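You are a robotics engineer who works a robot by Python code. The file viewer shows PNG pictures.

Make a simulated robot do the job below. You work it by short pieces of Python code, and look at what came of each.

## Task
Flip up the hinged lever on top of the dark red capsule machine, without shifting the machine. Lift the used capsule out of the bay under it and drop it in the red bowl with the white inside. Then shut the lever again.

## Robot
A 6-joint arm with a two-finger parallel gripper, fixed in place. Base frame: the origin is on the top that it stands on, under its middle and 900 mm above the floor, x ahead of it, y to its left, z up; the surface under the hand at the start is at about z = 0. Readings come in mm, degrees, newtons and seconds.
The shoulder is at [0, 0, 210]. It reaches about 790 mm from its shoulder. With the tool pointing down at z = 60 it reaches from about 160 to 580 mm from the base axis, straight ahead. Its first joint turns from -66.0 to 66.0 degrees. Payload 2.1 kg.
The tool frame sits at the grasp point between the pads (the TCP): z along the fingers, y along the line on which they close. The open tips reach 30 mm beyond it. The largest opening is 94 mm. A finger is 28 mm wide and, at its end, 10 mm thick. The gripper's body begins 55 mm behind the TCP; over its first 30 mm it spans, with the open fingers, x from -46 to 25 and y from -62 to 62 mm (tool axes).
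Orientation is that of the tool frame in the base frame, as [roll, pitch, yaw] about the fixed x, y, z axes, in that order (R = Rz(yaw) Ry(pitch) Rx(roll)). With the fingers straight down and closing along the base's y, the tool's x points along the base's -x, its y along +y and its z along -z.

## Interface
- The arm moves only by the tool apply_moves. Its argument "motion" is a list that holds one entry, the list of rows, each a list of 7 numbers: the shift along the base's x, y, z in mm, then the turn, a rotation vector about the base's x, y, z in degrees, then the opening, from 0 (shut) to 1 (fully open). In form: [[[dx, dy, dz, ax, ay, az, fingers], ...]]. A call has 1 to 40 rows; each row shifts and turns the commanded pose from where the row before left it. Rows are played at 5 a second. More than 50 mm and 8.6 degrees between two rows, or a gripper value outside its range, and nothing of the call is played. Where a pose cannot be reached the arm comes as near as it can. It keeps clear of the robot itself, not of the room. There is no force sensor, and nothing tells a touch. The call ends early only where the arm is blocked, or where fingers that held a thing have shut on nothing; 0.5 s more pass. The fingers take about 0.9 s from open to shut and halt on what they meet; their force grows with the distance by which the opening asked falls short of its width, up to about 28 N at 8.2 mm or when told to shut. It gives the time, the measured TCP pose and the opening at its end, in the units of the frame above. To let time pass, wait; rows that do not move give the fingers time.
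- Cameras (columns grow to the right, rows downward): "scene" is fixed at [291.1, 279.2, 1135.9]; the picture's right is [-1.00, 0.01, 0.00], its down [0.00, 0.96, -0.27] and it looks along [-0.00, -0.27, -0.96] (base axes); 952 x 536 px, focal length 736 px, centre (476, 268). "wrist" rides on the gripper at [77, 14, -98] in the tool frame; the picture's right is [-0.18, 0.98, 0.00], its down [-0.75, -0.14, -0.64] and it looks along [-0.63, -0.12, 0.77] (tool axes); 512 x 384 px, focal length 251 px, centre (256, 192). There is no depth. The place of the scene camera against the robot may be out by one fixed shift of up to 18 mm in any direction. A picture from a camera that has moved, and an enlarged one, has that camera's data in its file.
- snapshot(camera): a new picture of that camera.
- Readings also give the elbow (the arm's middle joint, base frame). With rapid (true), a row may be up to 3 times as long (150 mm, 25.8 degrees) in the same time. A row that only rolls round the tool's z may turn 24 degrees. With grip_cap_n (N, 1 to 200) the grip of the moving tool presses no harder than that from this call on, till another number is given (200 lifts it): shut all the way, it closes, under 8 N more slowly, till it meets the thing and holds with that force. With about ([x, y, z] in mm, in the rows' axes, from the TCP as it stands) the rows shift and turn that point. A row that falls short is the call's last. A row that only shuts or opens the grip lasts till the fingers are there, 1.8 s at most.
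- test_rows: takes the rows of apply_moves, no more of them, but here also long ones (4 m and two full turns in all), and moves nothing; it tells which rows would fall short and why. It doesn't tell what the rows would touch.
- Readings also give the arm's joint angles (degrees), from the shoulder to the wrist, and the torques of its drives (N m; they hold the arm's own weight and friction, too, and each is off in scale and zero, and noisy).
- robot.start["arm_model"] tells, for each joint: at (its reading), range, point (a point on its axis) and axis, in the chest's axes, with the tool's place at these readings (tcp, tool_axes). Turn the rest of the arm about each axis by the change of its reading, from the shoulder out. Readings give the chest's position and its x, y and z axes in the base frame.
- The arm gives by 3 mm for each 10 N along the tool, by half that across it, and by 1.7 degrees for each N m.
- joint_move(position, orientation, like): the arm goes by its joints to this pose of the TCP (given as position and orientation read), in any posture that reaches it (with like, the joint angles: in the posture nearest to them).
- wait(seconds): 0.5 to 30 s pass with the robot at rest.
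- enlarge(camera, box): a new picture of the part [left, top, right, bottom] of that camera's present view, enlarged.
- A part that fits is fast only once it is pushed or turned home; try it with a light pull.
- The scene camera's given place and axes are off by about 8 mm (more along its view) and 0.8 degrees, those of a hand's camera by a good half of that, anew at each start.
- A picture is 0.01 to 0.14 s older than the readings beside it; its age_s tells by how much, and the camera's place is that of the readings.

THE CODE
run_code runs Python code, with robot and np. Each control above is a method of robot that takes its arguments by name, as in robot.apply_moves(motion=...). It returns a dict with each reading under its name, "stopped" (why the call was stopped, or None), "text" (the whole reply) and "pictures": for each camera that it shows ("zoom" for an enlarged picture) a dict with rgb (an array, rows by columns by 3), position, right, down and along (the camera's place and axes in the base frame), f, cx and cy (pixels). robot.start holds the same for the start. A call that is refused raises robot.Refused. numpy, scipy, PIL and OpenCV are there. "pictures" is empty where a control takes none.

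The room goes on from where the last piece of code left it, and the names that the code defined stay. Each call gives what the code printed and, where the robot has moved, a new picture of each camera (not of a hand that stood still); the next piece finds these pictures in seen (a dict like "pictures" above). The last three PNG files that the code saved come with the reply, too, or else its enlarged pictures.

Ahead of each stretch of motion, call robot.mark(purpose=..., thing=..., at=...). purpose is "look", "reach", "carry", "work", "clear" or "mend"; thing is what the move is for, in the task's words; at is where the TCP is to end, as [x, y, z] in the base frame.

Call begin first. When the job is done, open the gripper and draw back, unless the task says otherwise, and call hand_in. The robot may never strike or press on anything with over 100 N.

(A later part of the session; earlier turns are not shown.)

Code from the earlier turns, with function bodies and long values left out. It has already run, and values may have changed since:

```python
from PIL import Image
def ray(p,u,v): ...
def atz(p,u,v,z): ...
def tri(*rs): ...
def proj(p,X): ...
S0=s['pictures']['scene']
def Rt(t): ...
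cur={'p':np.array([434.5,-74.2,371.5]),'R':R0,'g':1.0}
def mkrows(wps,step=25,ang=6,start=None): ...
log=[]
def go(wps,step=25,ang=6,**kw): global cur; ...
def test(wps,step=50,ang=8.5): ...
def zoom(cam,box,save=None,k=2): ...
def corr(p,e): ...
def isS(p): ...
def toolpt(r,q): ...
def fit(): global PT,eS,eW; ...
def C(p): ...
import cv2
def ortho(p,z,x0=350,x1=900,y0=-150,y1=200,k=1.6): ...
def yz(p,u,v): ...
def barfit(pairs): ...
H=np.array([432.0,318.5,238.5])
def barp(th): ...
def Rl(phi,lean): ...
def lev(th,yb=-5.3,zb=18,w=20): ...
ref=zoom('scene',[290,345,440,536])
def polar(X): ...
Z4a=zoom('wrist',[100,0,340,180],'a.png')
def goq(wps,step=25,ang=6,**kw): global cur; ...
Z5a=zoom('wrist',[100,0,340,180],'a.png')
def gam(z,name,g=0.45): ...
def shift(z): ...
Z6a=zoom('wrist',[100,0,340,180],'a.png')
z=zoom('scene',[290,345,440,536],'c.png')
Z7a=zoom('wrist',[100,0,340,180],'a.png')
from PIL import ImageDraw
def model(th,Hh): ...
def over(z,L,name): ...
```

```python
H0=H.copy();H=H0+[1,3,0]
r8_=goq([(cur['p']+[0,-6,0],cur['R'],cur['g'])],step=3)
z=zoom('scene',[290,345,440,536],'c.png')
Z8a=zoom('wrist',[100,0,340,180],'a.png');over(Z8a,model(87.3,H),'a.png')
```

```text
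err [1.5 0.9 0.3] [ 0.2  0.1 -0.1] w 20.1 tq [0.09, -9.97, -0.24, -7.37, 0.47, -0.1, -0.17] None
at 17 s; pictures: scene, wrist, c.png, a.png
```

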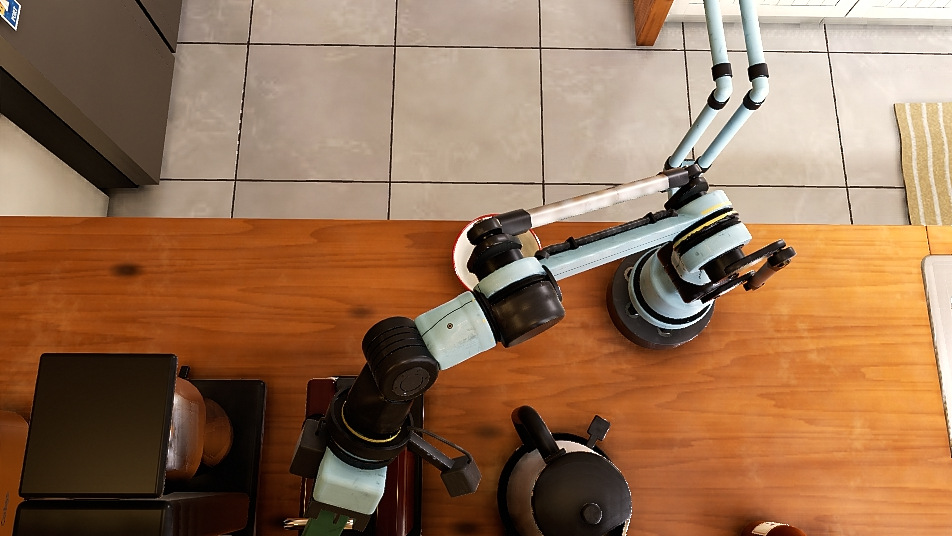

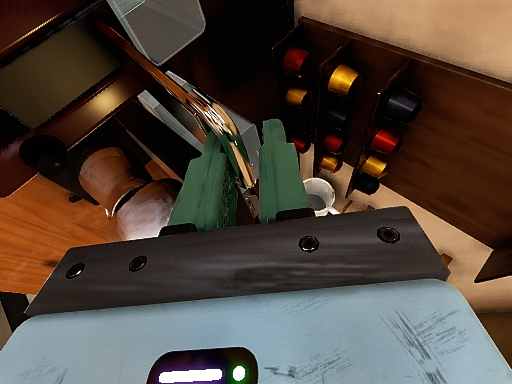

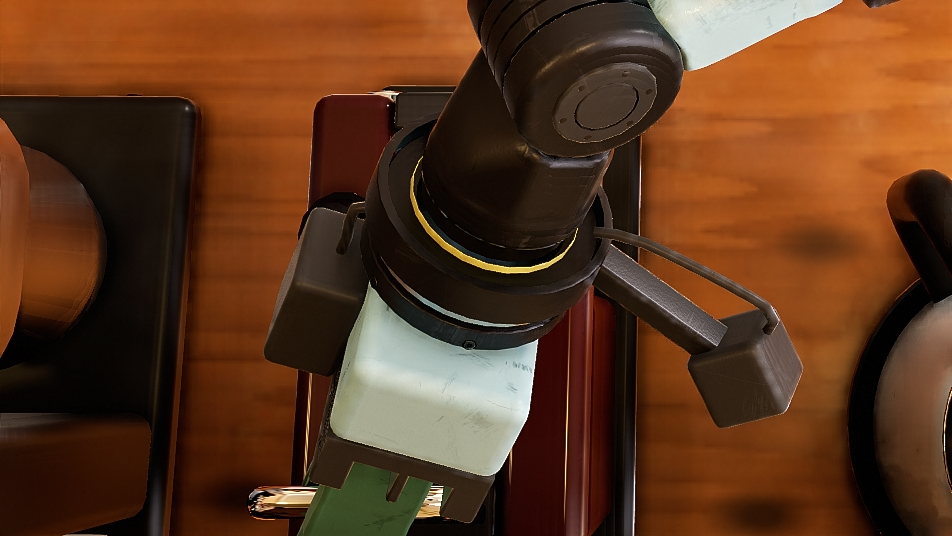

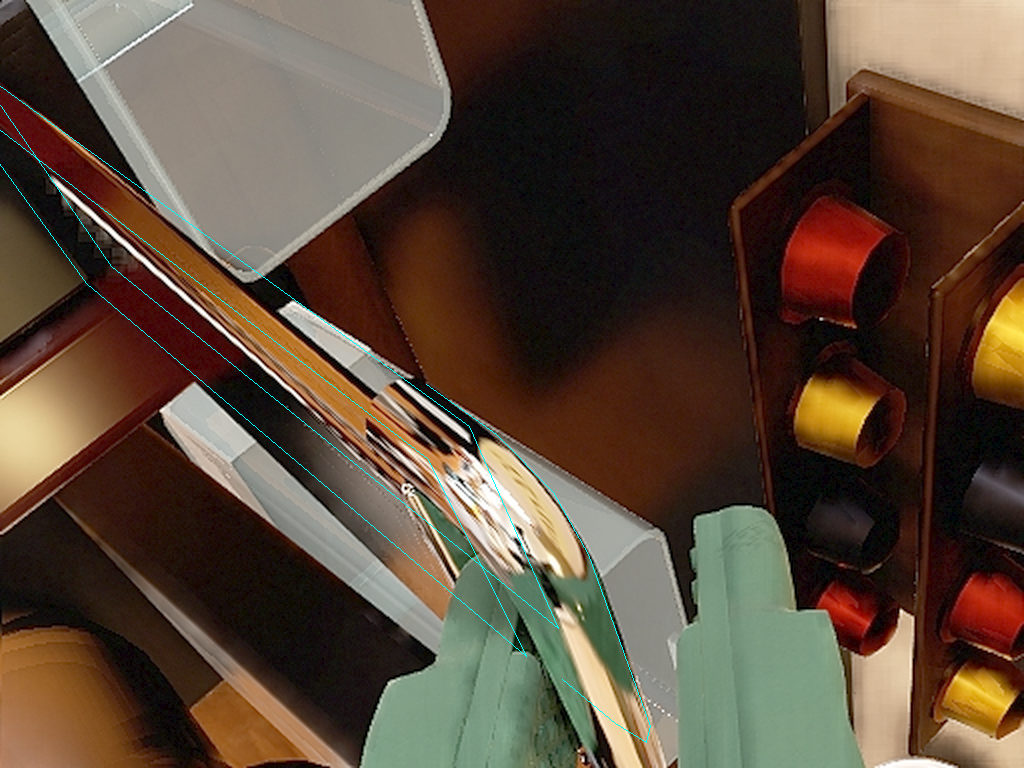

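```python
ims=[(255*(z['rgb'][460:768,380:700]/255.)**.6).astype('u1') for z in (Z4a,Z5a,Z6a,Z7a,Z8a)]
d=np.abs(Z8a['rgb'].astype(int)-Z7a['rgb'])[460:768,380:700];ims.append(np.clip(d*3,0,255).astype('u1'))
Image.fromarray(np.vstack([np.hstack(ims[:3]),np.hstack(ims[3:])])).resize((1536,986),Image.LANCZOS).save('a.png')
Z8b=zoom('wrist',[190,115,275,200],'b.png');gam(Z8b,'b.png',.6)
def inlever(r,th,Hh):
    t=np.radians(th);e=np.array([0,-np.cos(t),np.sin(t)]);n=np.array([0,np.sin(t),np.cos(t)]);w=r['width']/2
    for q in [(14,-w,30),(-14,-w,30),(14,-w-10,30),(-14,-w-10,30),(14,-w-15,10),(-14,-w-15,10)]:
        d=toolpt(r,q)-Hh;print(np.array([d[0],d@e,d@n]),end=' ')
    print()
inlever(log[-4],90,H0);inlever(log[-3],90.8,H);inlever(log[-2],87.3,H);inlever(log[-1],85.5,H)
```

```text
[ -8.6 168.2   8. ] [ 17.4 176.    0.9] [ -8.6 161.5   0.5] [ 17.3 169.3  -6.6] [-16.1 171.9 -15.6] [  9.8 179.8 -22.7] 
[ -8.9 168.4   7.5] [ 16.9 176.6   0.1] [ -8.9 161.8  -0. ] [ 16.8 169.9  -7.4] [-16.8 172.3 -15.9] [  9.  180.4 -23.3] 
[ -9.6 168.9   6.6] [ 16.3 177.   -0.1] [ -9.6 162.5  -1.1] [ 16.3 170.6  -7.8] [-17.1 173.6 -16.8] [  8.8 181.7 -23.5] 
[ -9.5 168.3   6.6] [ 16.5 176.5   0.1] [ -9.5 162.1  -1.3] [ 16.5 170.4  -7.8] [-17.  173.8 -16.6] [  8.9 182.  -23.1]
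at 17 s; pictures: a.png, b.png
```

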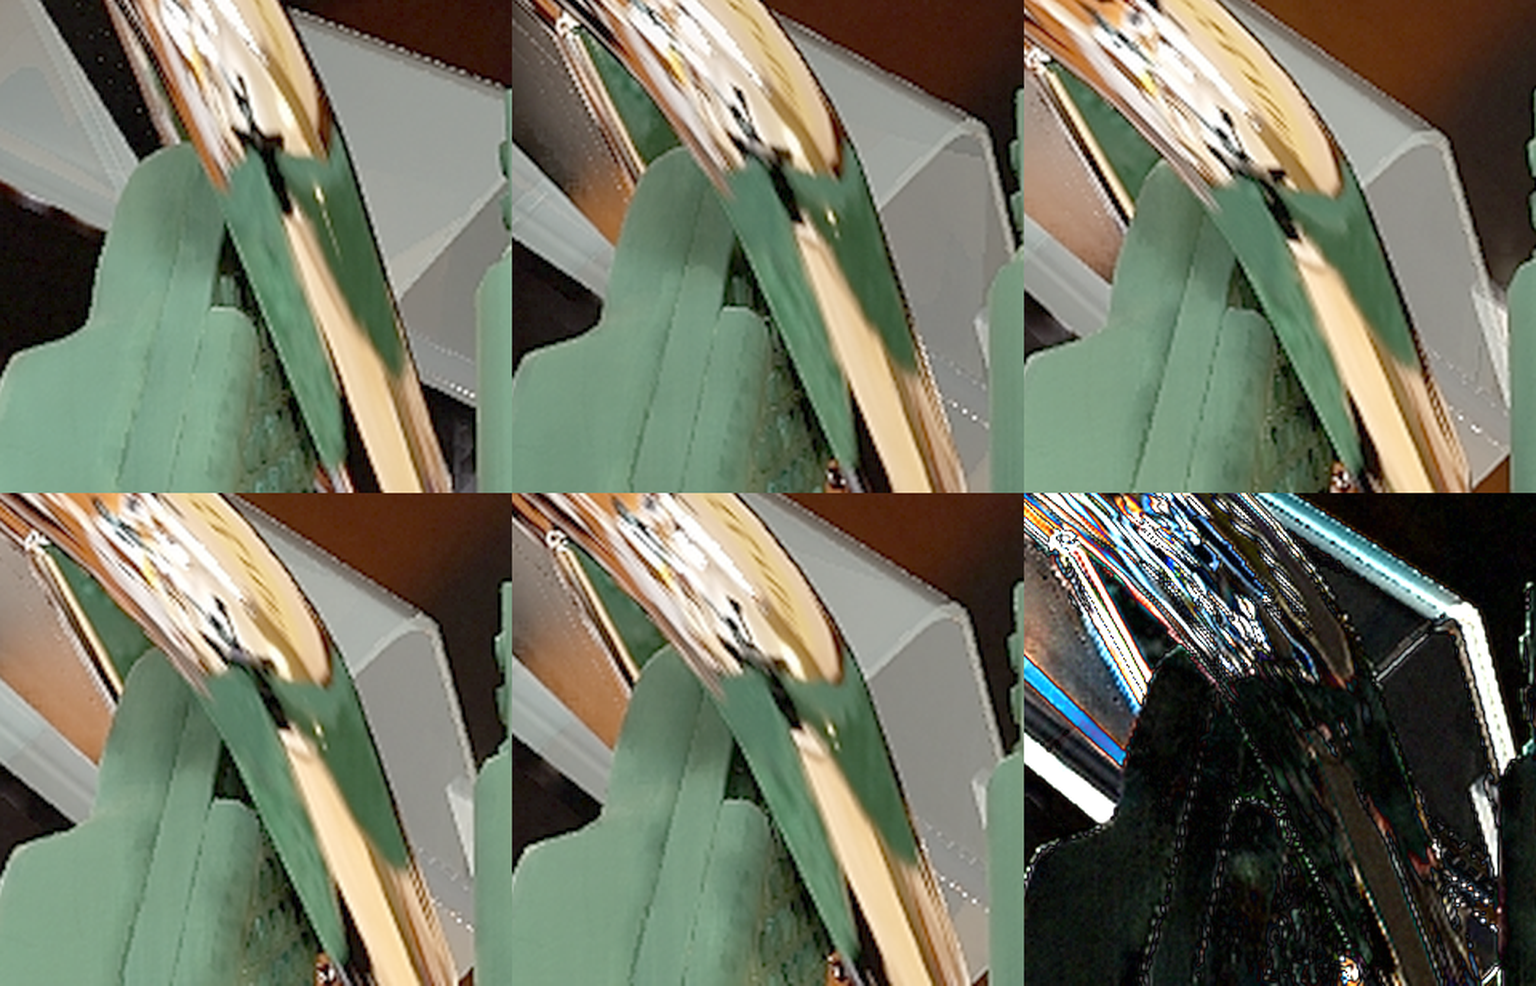

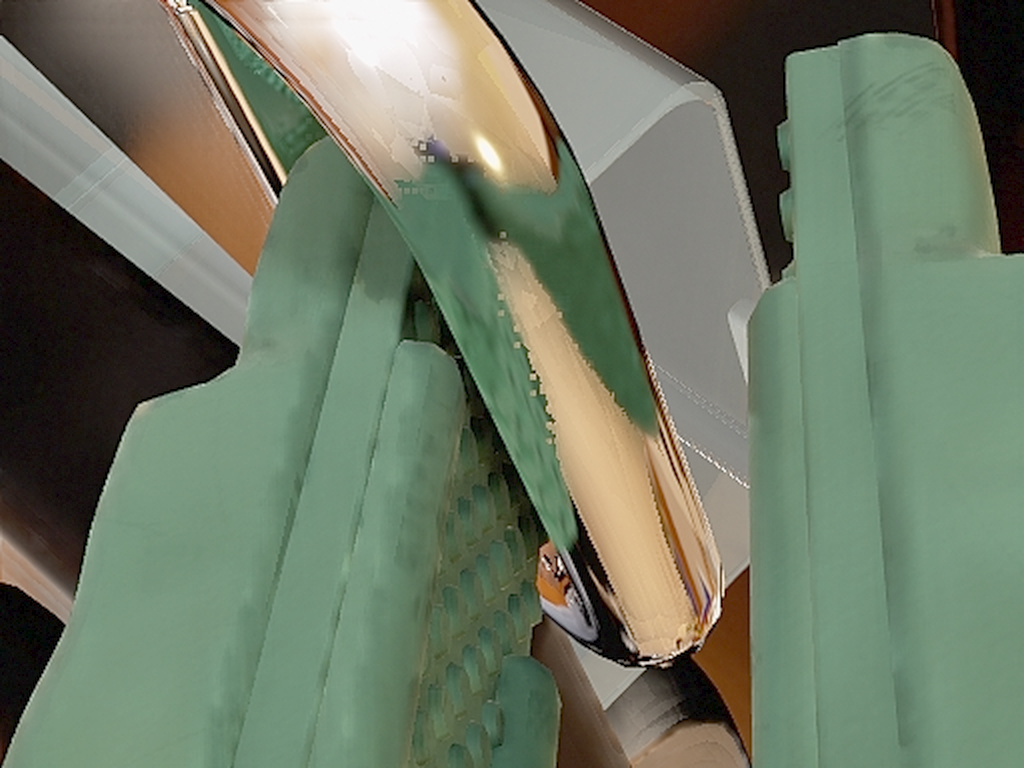

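```python
robot.mark(purpose='mend',thing='lever of the capsule machine',at=lev(90.6,zb=19)[0].tolist())
r9_=goq([lev(t,zb=19) for t in (86.5,87.8,89,89.7,90.2,90.5,90.6)])
z=zoom('scene',[290,345,440,536],'c.png')
Z9a=zoom('wrist',[100,0,340,180],'a.png');over(Z9a,model(90,H),'a.png')
```

```text
err [0.5 0.8 0.2] [-0.   0.2  0.1] w 20.0 tq [-0.34, -8.96, -0.14, -7.09, 0.44, -0.69, -0.1] None
at 19 s; pictures: scene, wrist, c.png, a.png
```

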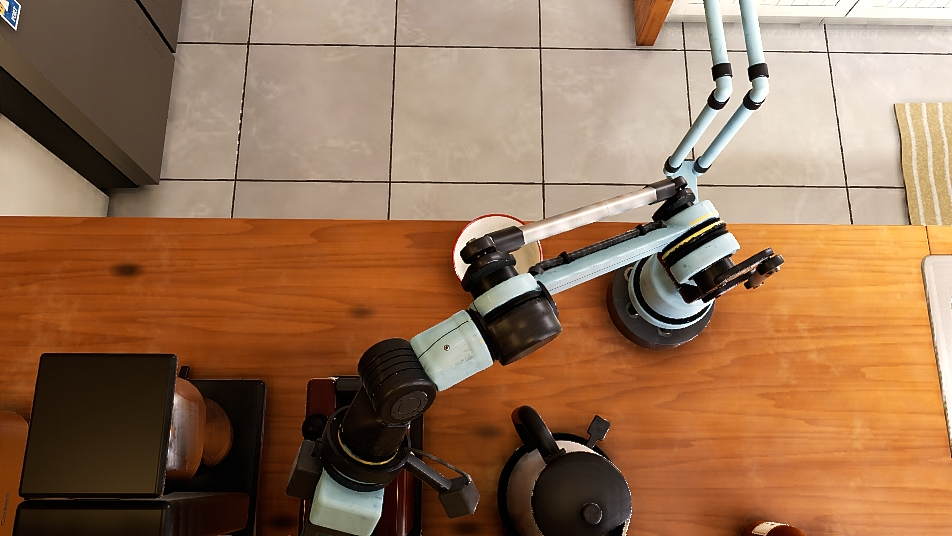

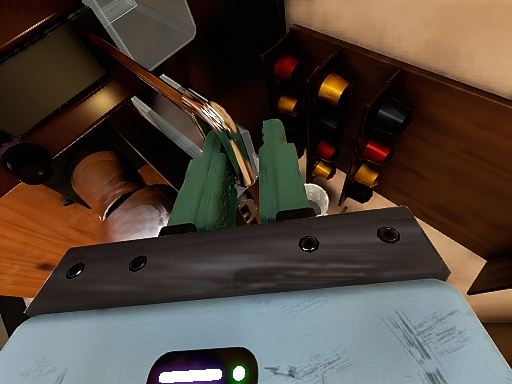

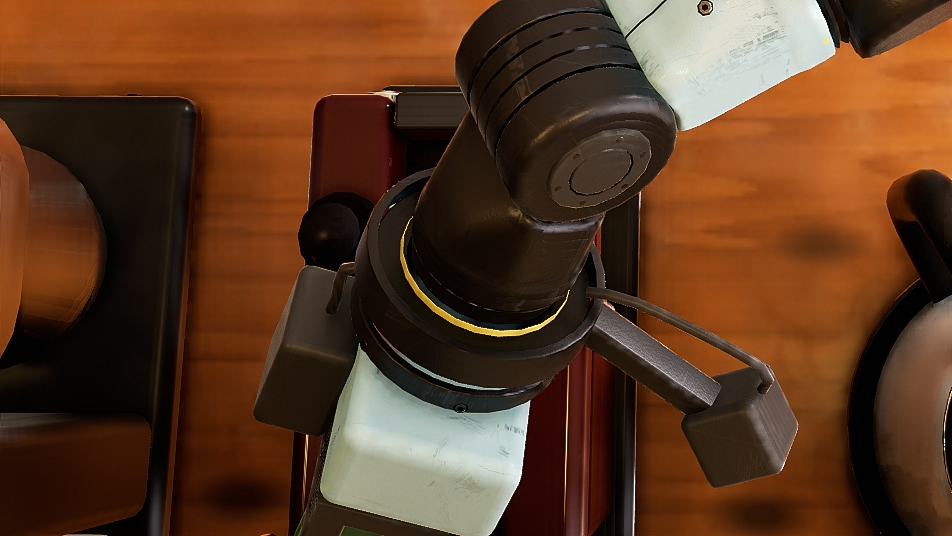

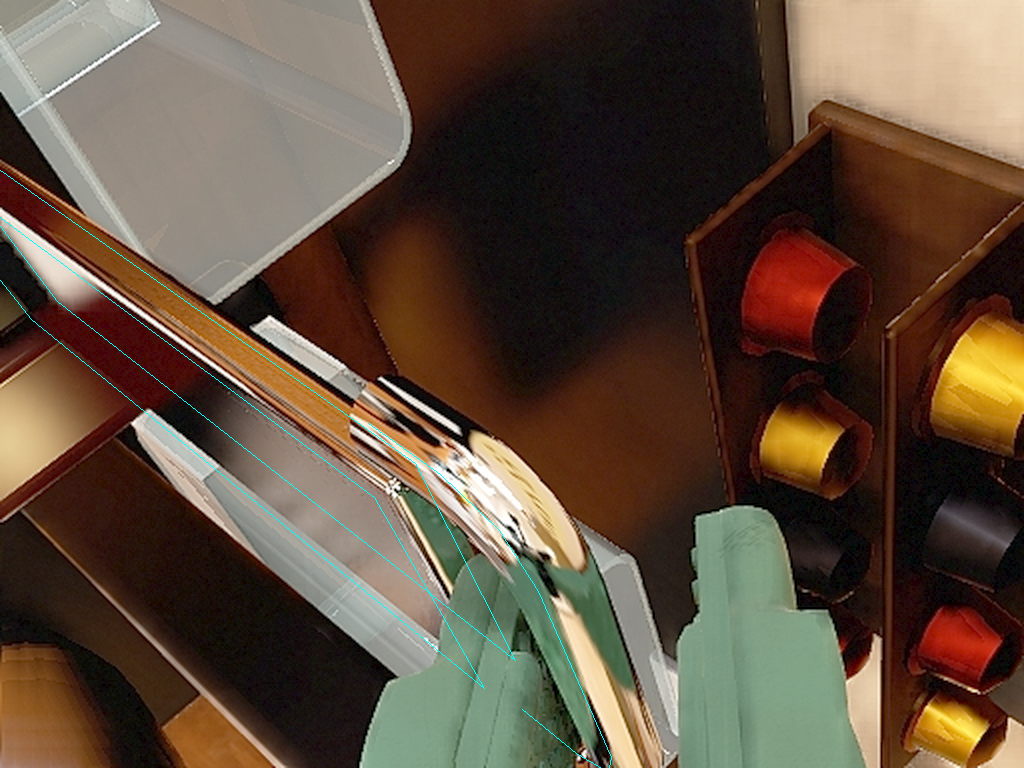

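```python
def lev2(th,phi,lean,yb=-5.3,zb=23,w=20):
    R=Rl(phi,lean); return (barp(th)-R.apply([0,yb,zb]),R,w/94)
test([lev2(91.6,51,24),lev2(95,53,26),lev2(100,56,30),lev2(105,56,33)])
r10_=goq([lev2(90.7,49.6,23,zb=21),lev2(91.1,50.5,23.6,zb=22.5),lev2(91.6,51,24)])
z=zoom('scene',[290,345,440,536],'c.png')
Z10a=zoom('wrist',[100,0,340,180],'a.png');over(Z10a,model(91.6,H),'a.png');inlever(r10_,91.8,H)
```

```text
4 every row is in reach
err [ 0.8 -1.1 -1. ] [ 0.  -0.1 -0.1] w 20.9 tq [-0.99, -9.62, -0.2, -7.2, 0.76, -1.4, -0.15] None
[ -9.  170.2   2.3] [ 16.5 178.8  -5.2] [ -9.  163.6  -5.3] [ 16.5 172.3 -12.8] [-17.2 174.2 -21. ] [  8.3 182.8 -28.5]
at 20 s; pictures: scene, wrist, c.png, a.png
```

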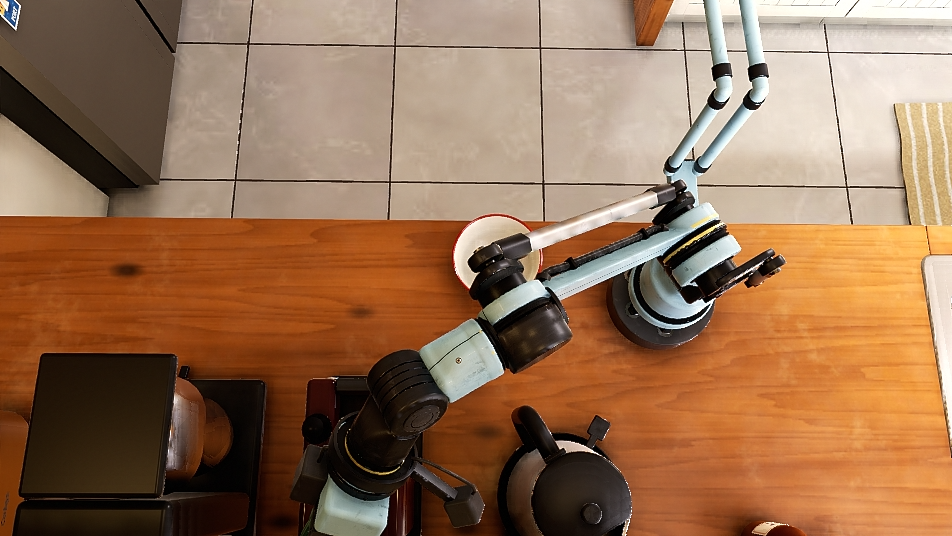

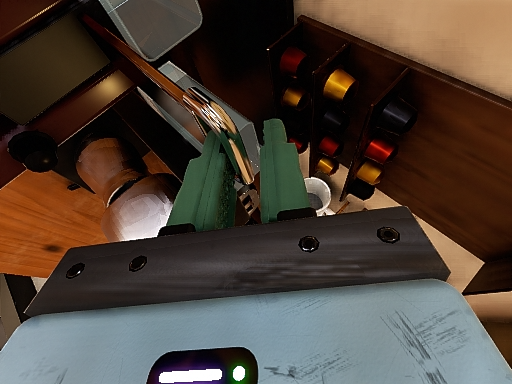

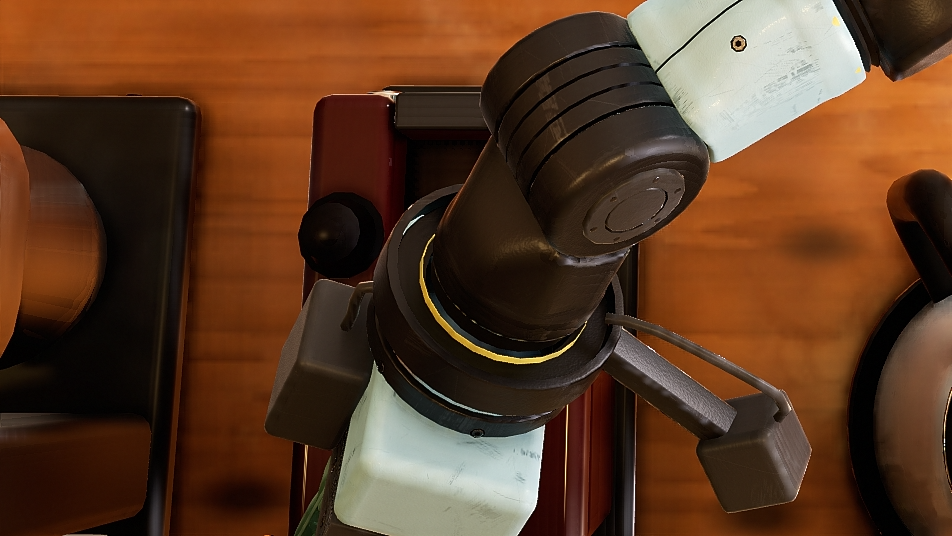

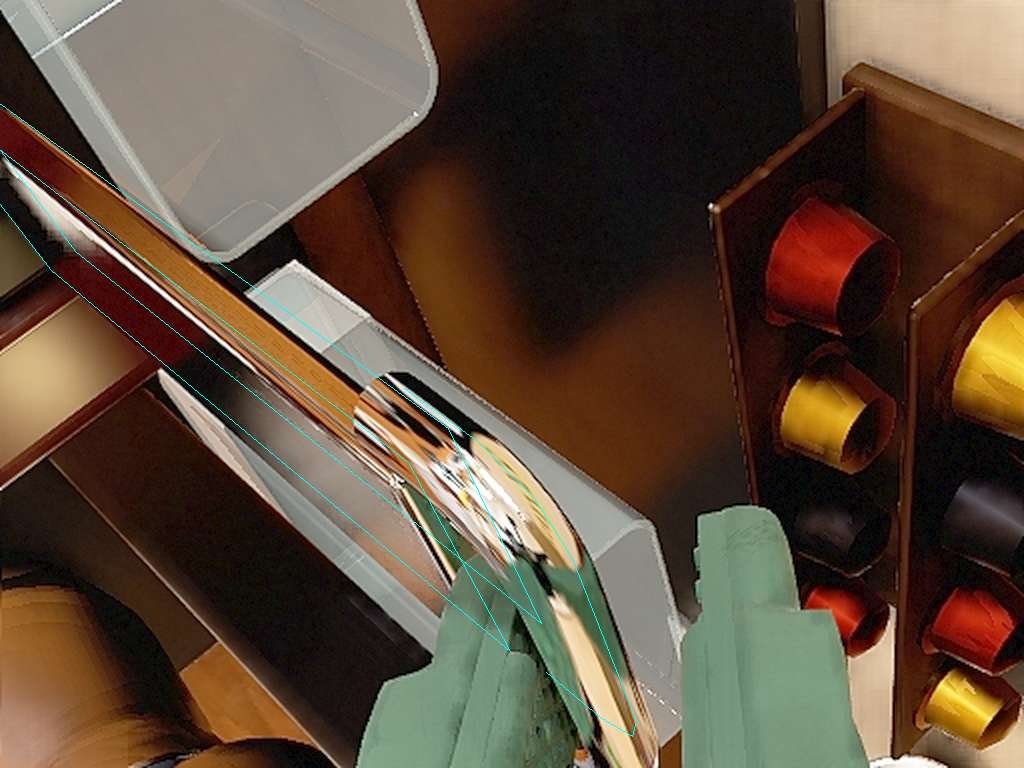

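```python
robot.mark(purpose='clear',thing='lever of the capsule machine',at=(cur['p']+[0,-7,0]).tolist())
r11_=goq([(cur['p']+[0,-7,0],cur['R'],cur['g'])],step=0.35)
z=zoom('scene',[290,345,440,536],'c.png')
Z11a=zoom('wrist',[100,0,340,180],'a.png');over(Z11a,model(90.7,H),'a.png');inlever(r11_,90.7,H)
```

```text
err [ 0.8  2.8 -0.7] [ 0.3 -0.2 -0.1] w 20.0 tq [0.38, -9.6, -0.22, -7.0, 0.35, -0.63, -0.13] None
[ -9.  170.7   2.9] [ 16.6 179.5  -4.4] [ -9.  164.3  -4.7] [ 16.6 173.1 -12.1] [-17.2 175.  -20.3] [  8.4 183.8 -27.7]
at 24 s; pictures: scene, wrist, c.png, a.png
```

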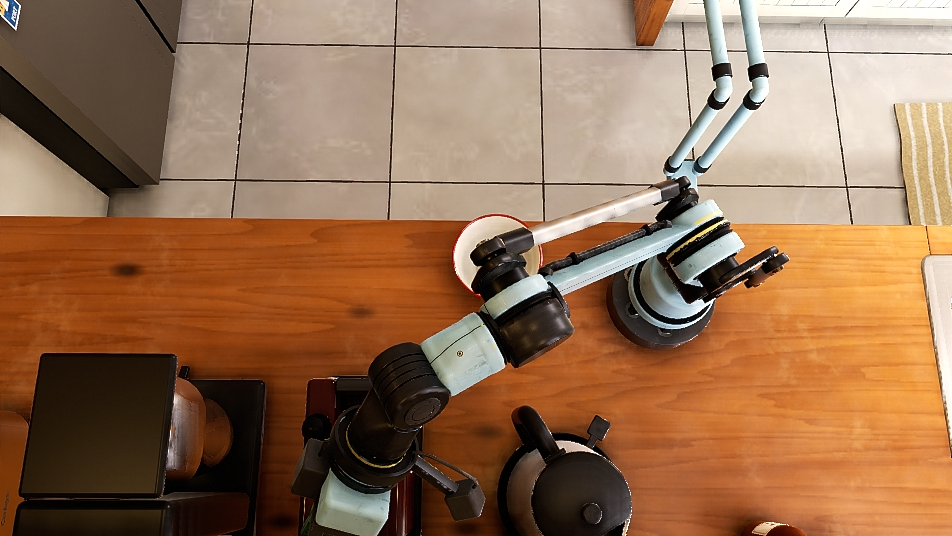

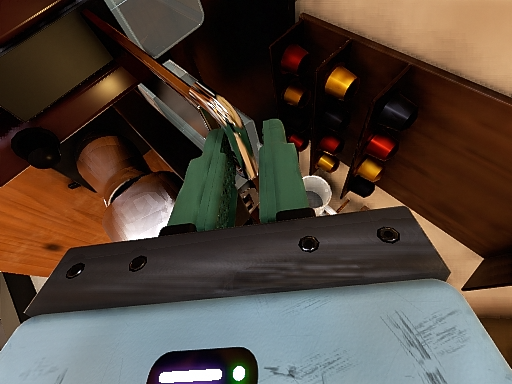

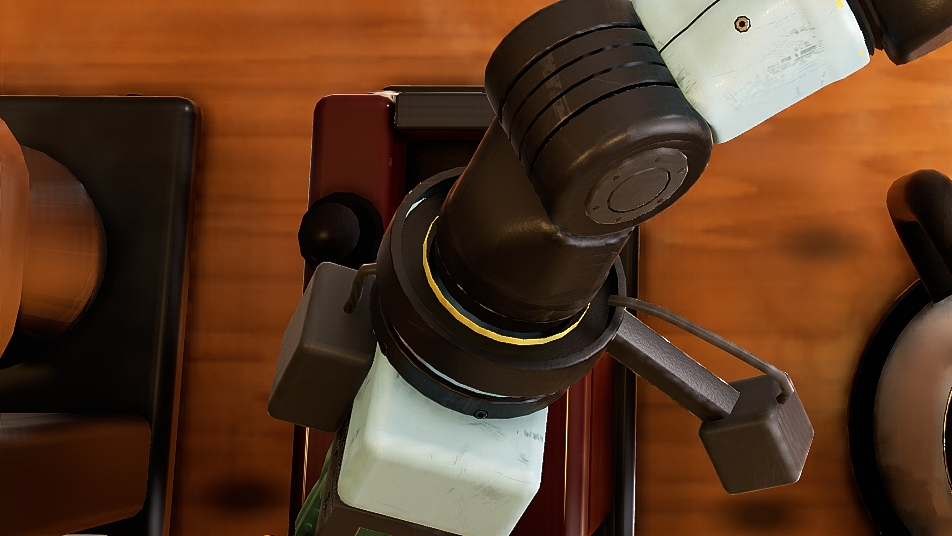

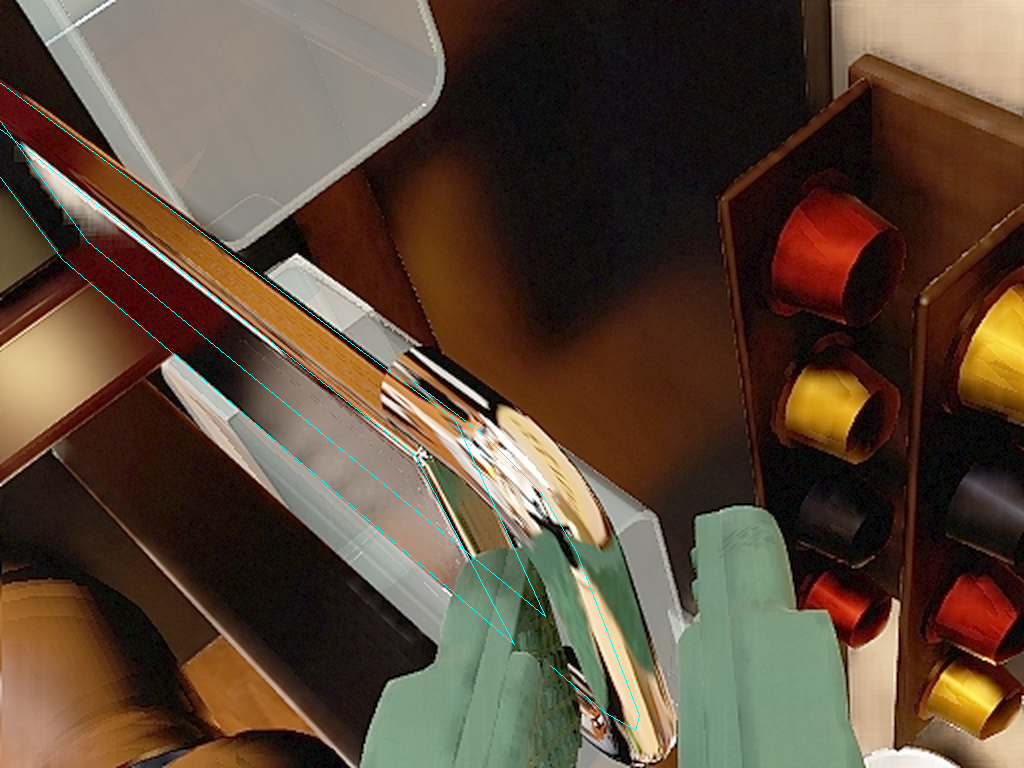

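```python
robot.wait(seconds=3)
Z12a=zoom('wrist',[100,0,340,180],'a.png')
A=cv2.cvtColor(Z11a['rgb'],cv2.COLOR_RGB2GRAY).astype('f4')[340:540,380:620];B=cv2.cvtColor(Z12a['rgb'],cv2.COLOR_RGB2GRAY).astype('f4')[340:540,380:620]
print(cv2.phaseCorrelate(A,B))
over(Z12a,model(90.7,H),'a.png')
```

```text
((-0.01213630696548762, -0.01789762282777474), 0.9974602426687876)
at 27 s; pictures: scene, wrist, a.png
```

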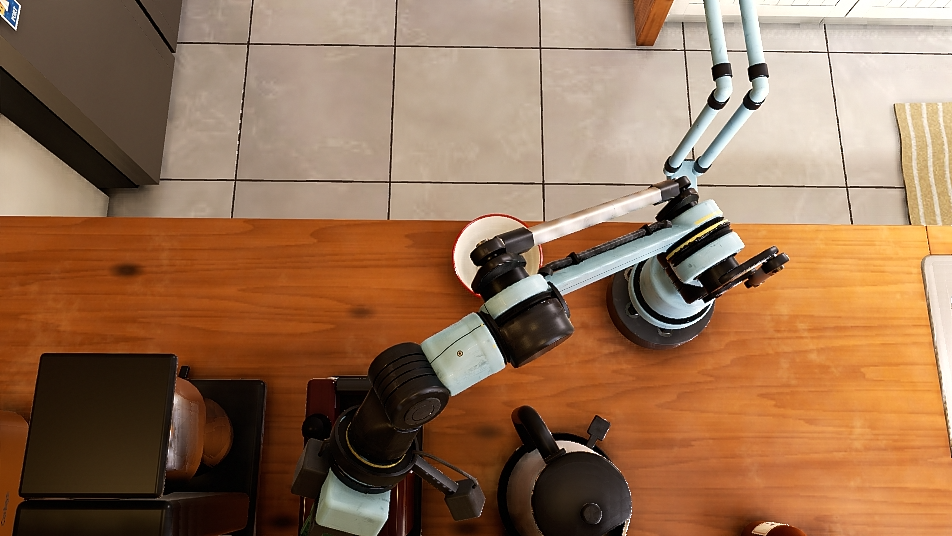

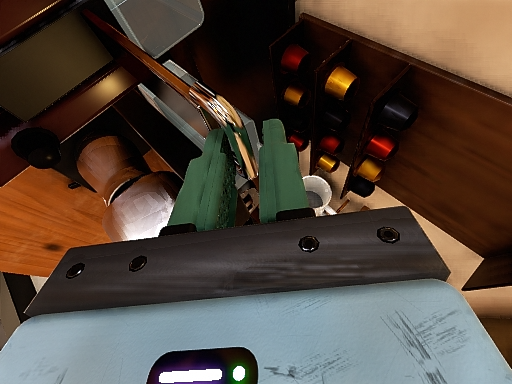

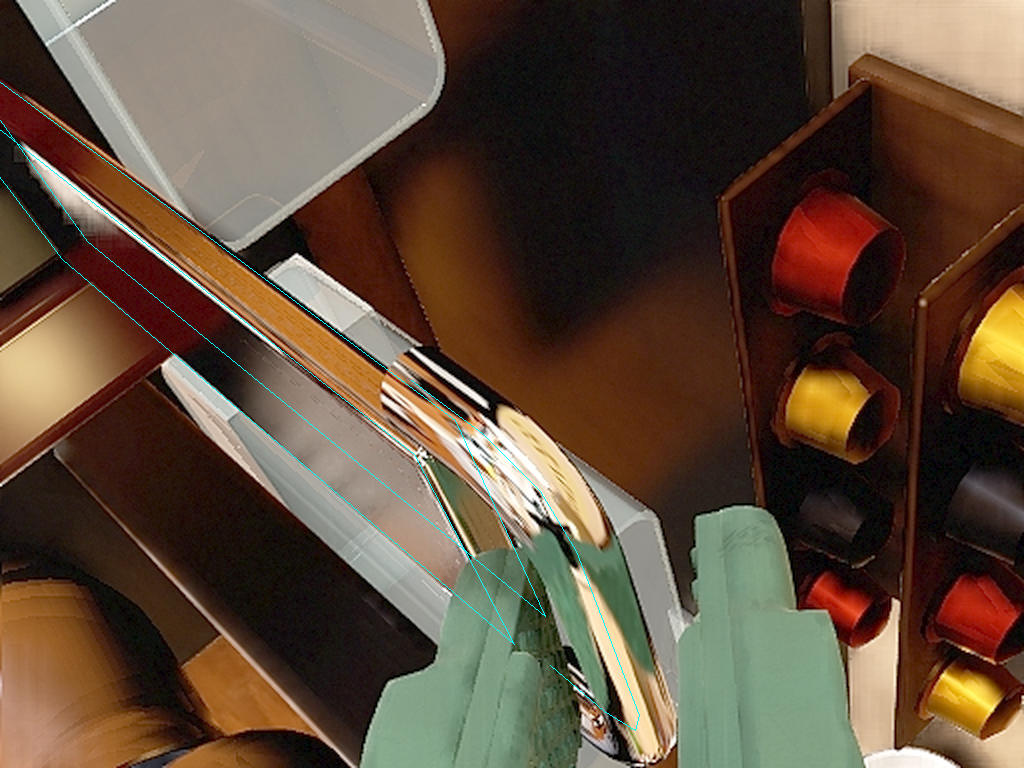

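```python
Wtop=dict(cur)
zt=cur['R'].apply([0,0,1])
w1=(cur['p']-16*zt,cur['R'],cur['g'],6);w1b=(cur['p']-26*zt+[0,-14,-3],cur['R'],cur['g'],12)
w2=((420,235,412),Rl(70,23),0.36);w3=((440,211,335),Rl(90,20),0.55)
test([w1,w1b,w2,w3,((464.7,213,269.2),Rl(90,20),0.55)],step=25,ang=6)
```

```text
16 every row is in reach
at 27 s; pictures: scene, wrist
```

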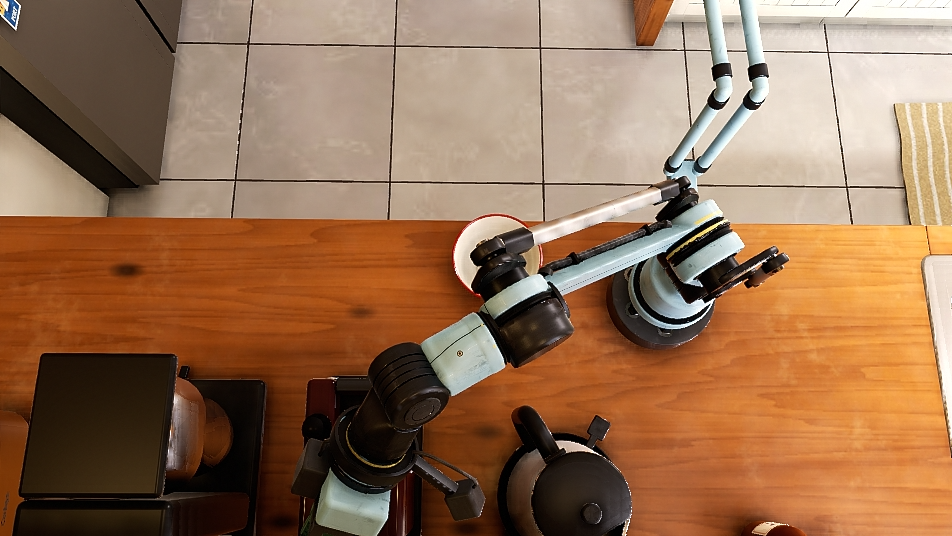

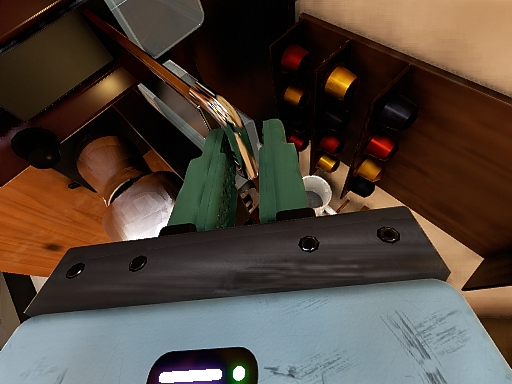

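```python
w2=((420,232,405),Rl(68,21),0.36);w3=((448,212,322),Rl(90,12),0.55)
rows,_=mkrows([w1,w1b,w2,w3]);t=robot.test_rows(motion=[rows])['text'];print(t)
assert 'every row' in t
robot.mark(purpose='reach',thing='used capsule',at=[448,212,322])
r13_=go([w1,w1b,w2,w3])
Z13a=zoom('wrist',[140,0,340,150],'a.png');gam(Z13a,'a.png',.5)
Z13s=zoom('scene',[290,345,440,536],'c.png')
```

```text
every row is in reach
12 rows
time_s: 29.6
position: [449.4, 214.7, 323.2]
orientation: [-179.8, 12.2, -179.9]
width: 51.8
joint angles: [-27.8, 30.1, 0.0, 69.6, -5.9, 79.3, 28.2]
joint torques: [0.05, -10.35, -0.31, -7.3, -0.06, -0.2, -0.13]
elbow: [108.4, 59.8, 427.4]
joints allow a turn about the tool's z of: [140.0, -200.0]
chest position: [-0.0, -0.1, 210.4]
chest axes: [[1.0, 0.0, 0.0], [0.0, 1.0, 0.0], [0.0, 0.0, 1.0]]
cmd [448. 212. 322.] stopped None
at 30 s; pictures: scene, wrist, a.png, c.png
```

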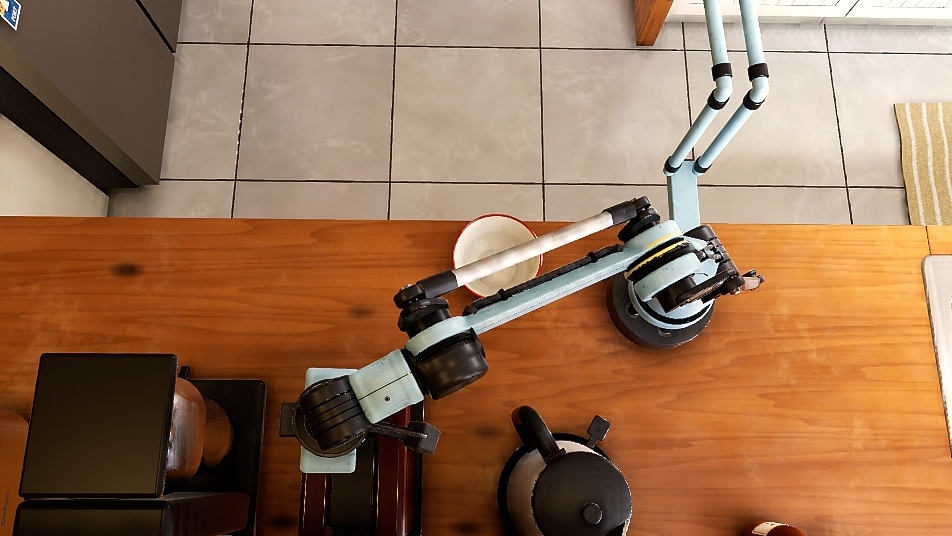

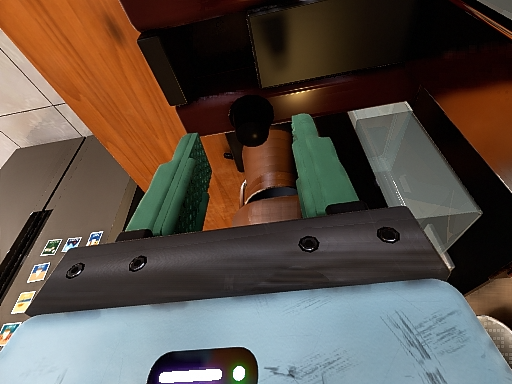

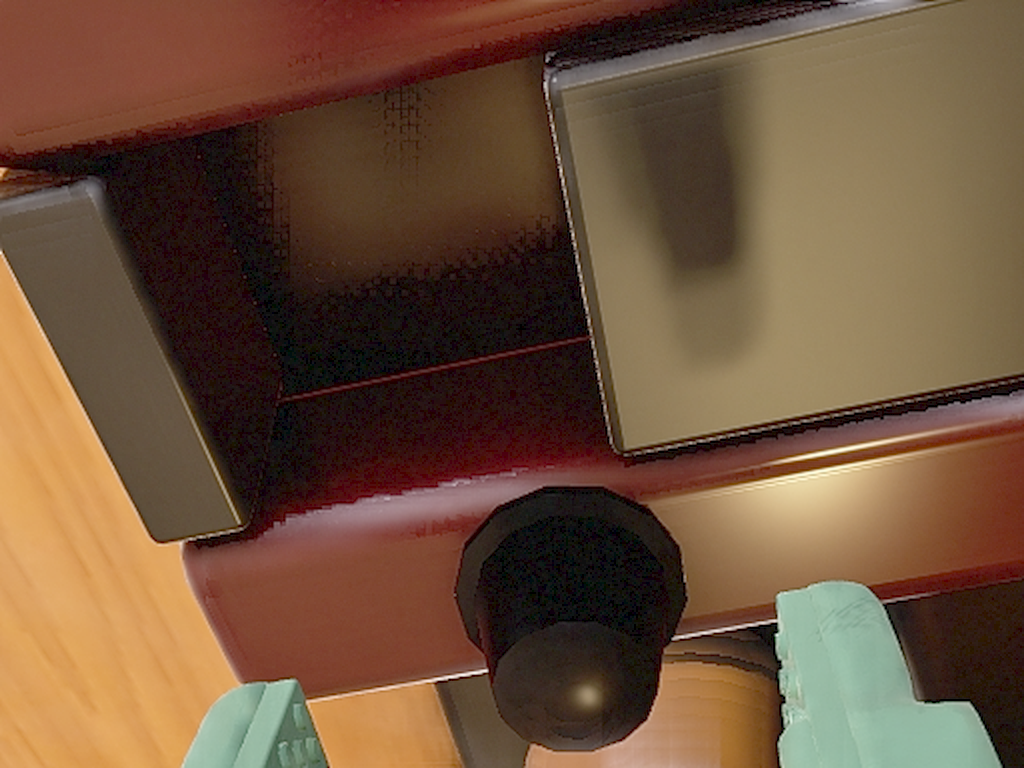

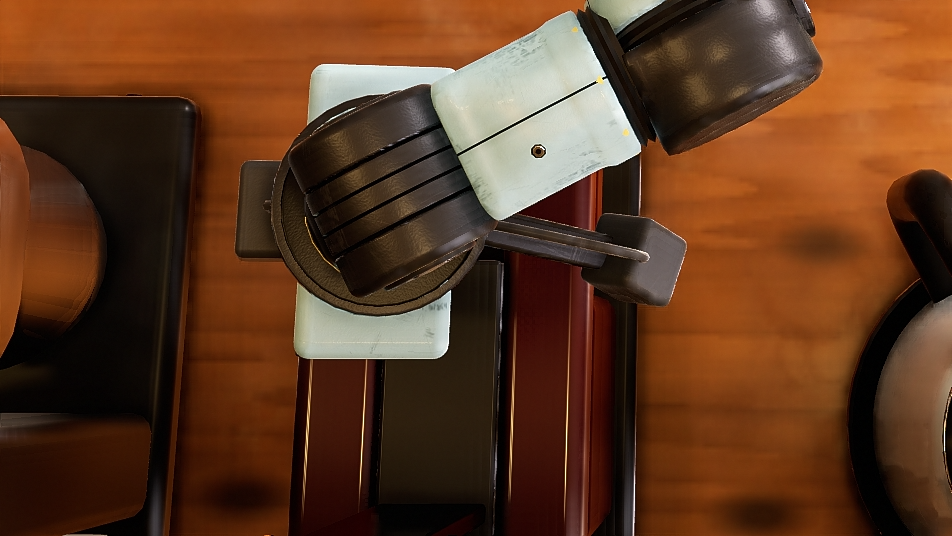

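```python
print('top',tri(ray(C(Z13a),577,686),ray(C(z),328,235)))
for zz in (232,234):
    P=np.array([atz(C(Z13a),*uv,zz) for uv in [(456,595),(466,545),(500,505),(548,486),(603,487),(650,510),(681,552),(688,598),(678,632),(470,640)]])[:,:2]
    c_=np.linalg.lstsq(np.c_[2*P,np.ones(len(P))],(P**2).sum(1),rcond=None)[0];print(zz,c_[:2],2*np.sqrt(c_[2]+c_[0]**2+c_[1]**2))
for zz in (254,256,258): print(atz(C(Z13a),577,686,zz),np.linalg.norm(atz(C(Z13a),494,686,zz)-atz(C(Z13a),660,686,zz)))
print(tri(ray(C(Z13a),550,72),ray(C(Z13s),502,262)))
```

```text
top (array([476.9, 213.3, 256.3]), [0.6, 0.6])
232 [478.2 212.1] 37.268125649367484
234 [476.8 212.3] 36.836504166818095
[478.7 212.3 254. ] 24.572398419796464
[477.1 212.6 256. ] 24.24626432779535
[475.4 212.9 258. ] 23.920130235794232
(array([407.7, 223.6, 235.1]), [0.2, 0.2])
at 30 s; pictures: none, as the robot has not moved
```

```python
G=np.array([471.2,211.5,271.8]);RG=Rl(90,12)
robot.mark(purpose='reach',thing='used capsule',at=G.tolist())
r14_=goq([(G+[-6,0,24],RG,0.52,18),(G,RG,0.48,9)])
Z14a=zoom('wrist',[170,70,330,210],'a.png');gam(Z14a,'a.png',.5)
print(atz(C(Z14a),512,384,250))
```

```text
err [-0.5  2.5  0.2] [-0.2 -0.2  0.1] w 44.9 tq [0.35, -11.61, 0.02, -7.28, -0.06, -0.18, -0.13] None
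[466.3 215.5 250. ]
at 31 s; pictures: scene, wrist, a.png
```

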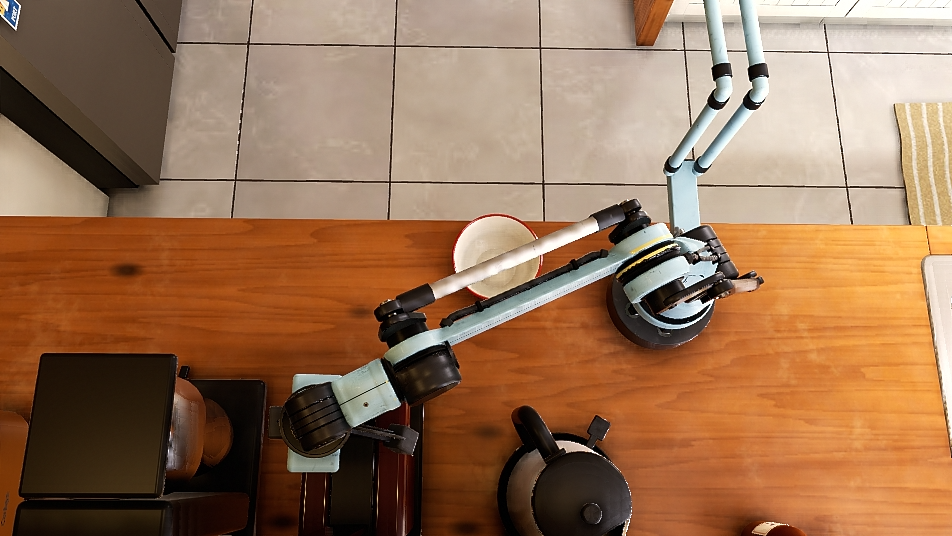

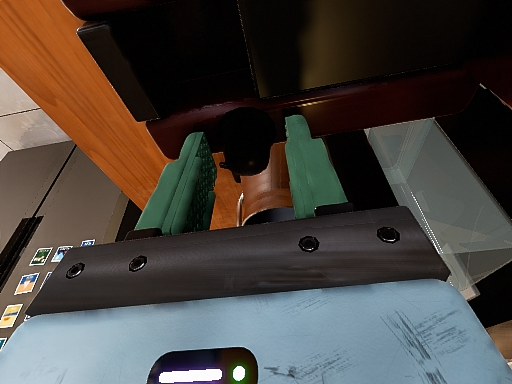

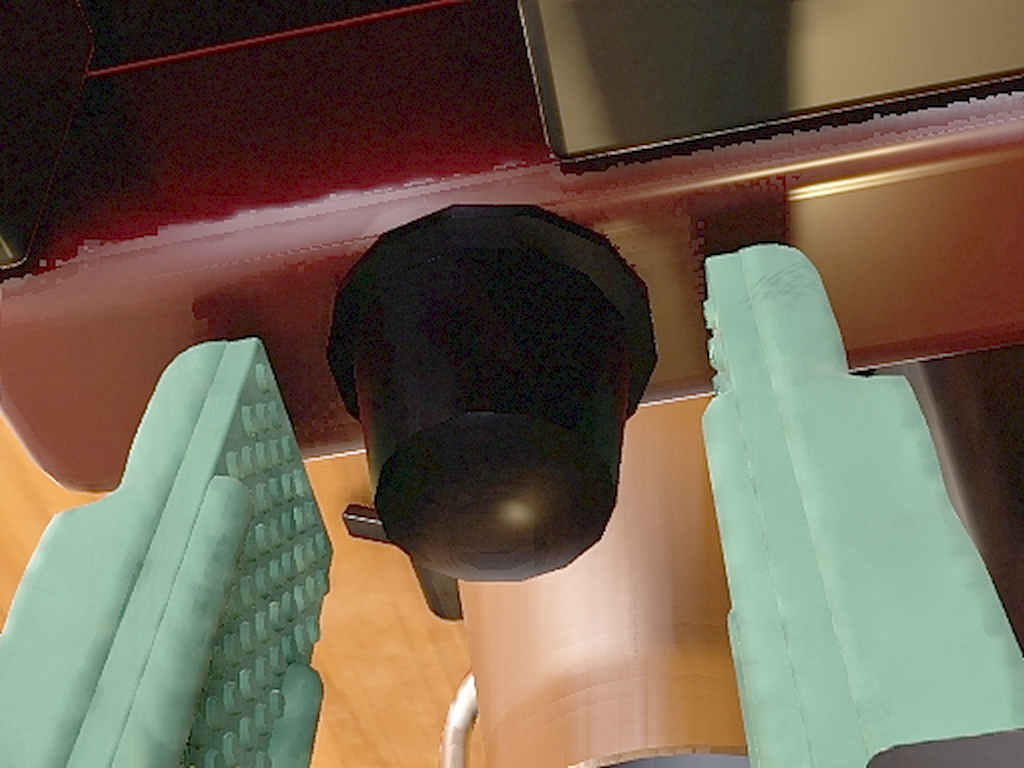

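```python
r15_=goq([(G,RG,0.0)],grip_cap_n=6)
Z15a=zoom('wrist',[170,70,330,210],'a.png');gam(Z15a,'a.png',.5)
B=atz(C(S0),498,257.5,65);print('bowl',B,atz(C(S0),496.5,267.5,5),atz(C(S0),452.5,257.5,65),atz(C(S0),543,257.5,65))
if 18<r15_['width']<34:
    robot.mark(purpose='carry',thing='used capsule',at=[B[0],B[1],85])
    r16_=goq([(G+[0,0,4],RG,0.0)],step=2)
    Z16a=zoom('wrist',[170,70,330,210],'b.png');gam(Z16a,'b.png',.5)
    zoom('scene',[290,345,440,536],'c.png')
```

```text
err [-0.5  2.5  0.3] [-0.2 -0.2  0.1] w 28.4 tq [0.13, -11.19, -0.19, -7.18, -0.06, -0.18, -0.13] None
bowl [252.3 -48.6  65. ] [252.2 -49.7   5. ] [320.6 -48.5  65. ] [184.6 -48.7  65. ]
err [ 0.3  2.7 -0.1] [-0.2 -0.2  0.1] w 28.4 tq [0.25, -10.83, -0.35, -7.54, -0.08, -0.16, -0.16] None
at 34 s; pictures: scene, wrist, a.png, b.png, c.png
```

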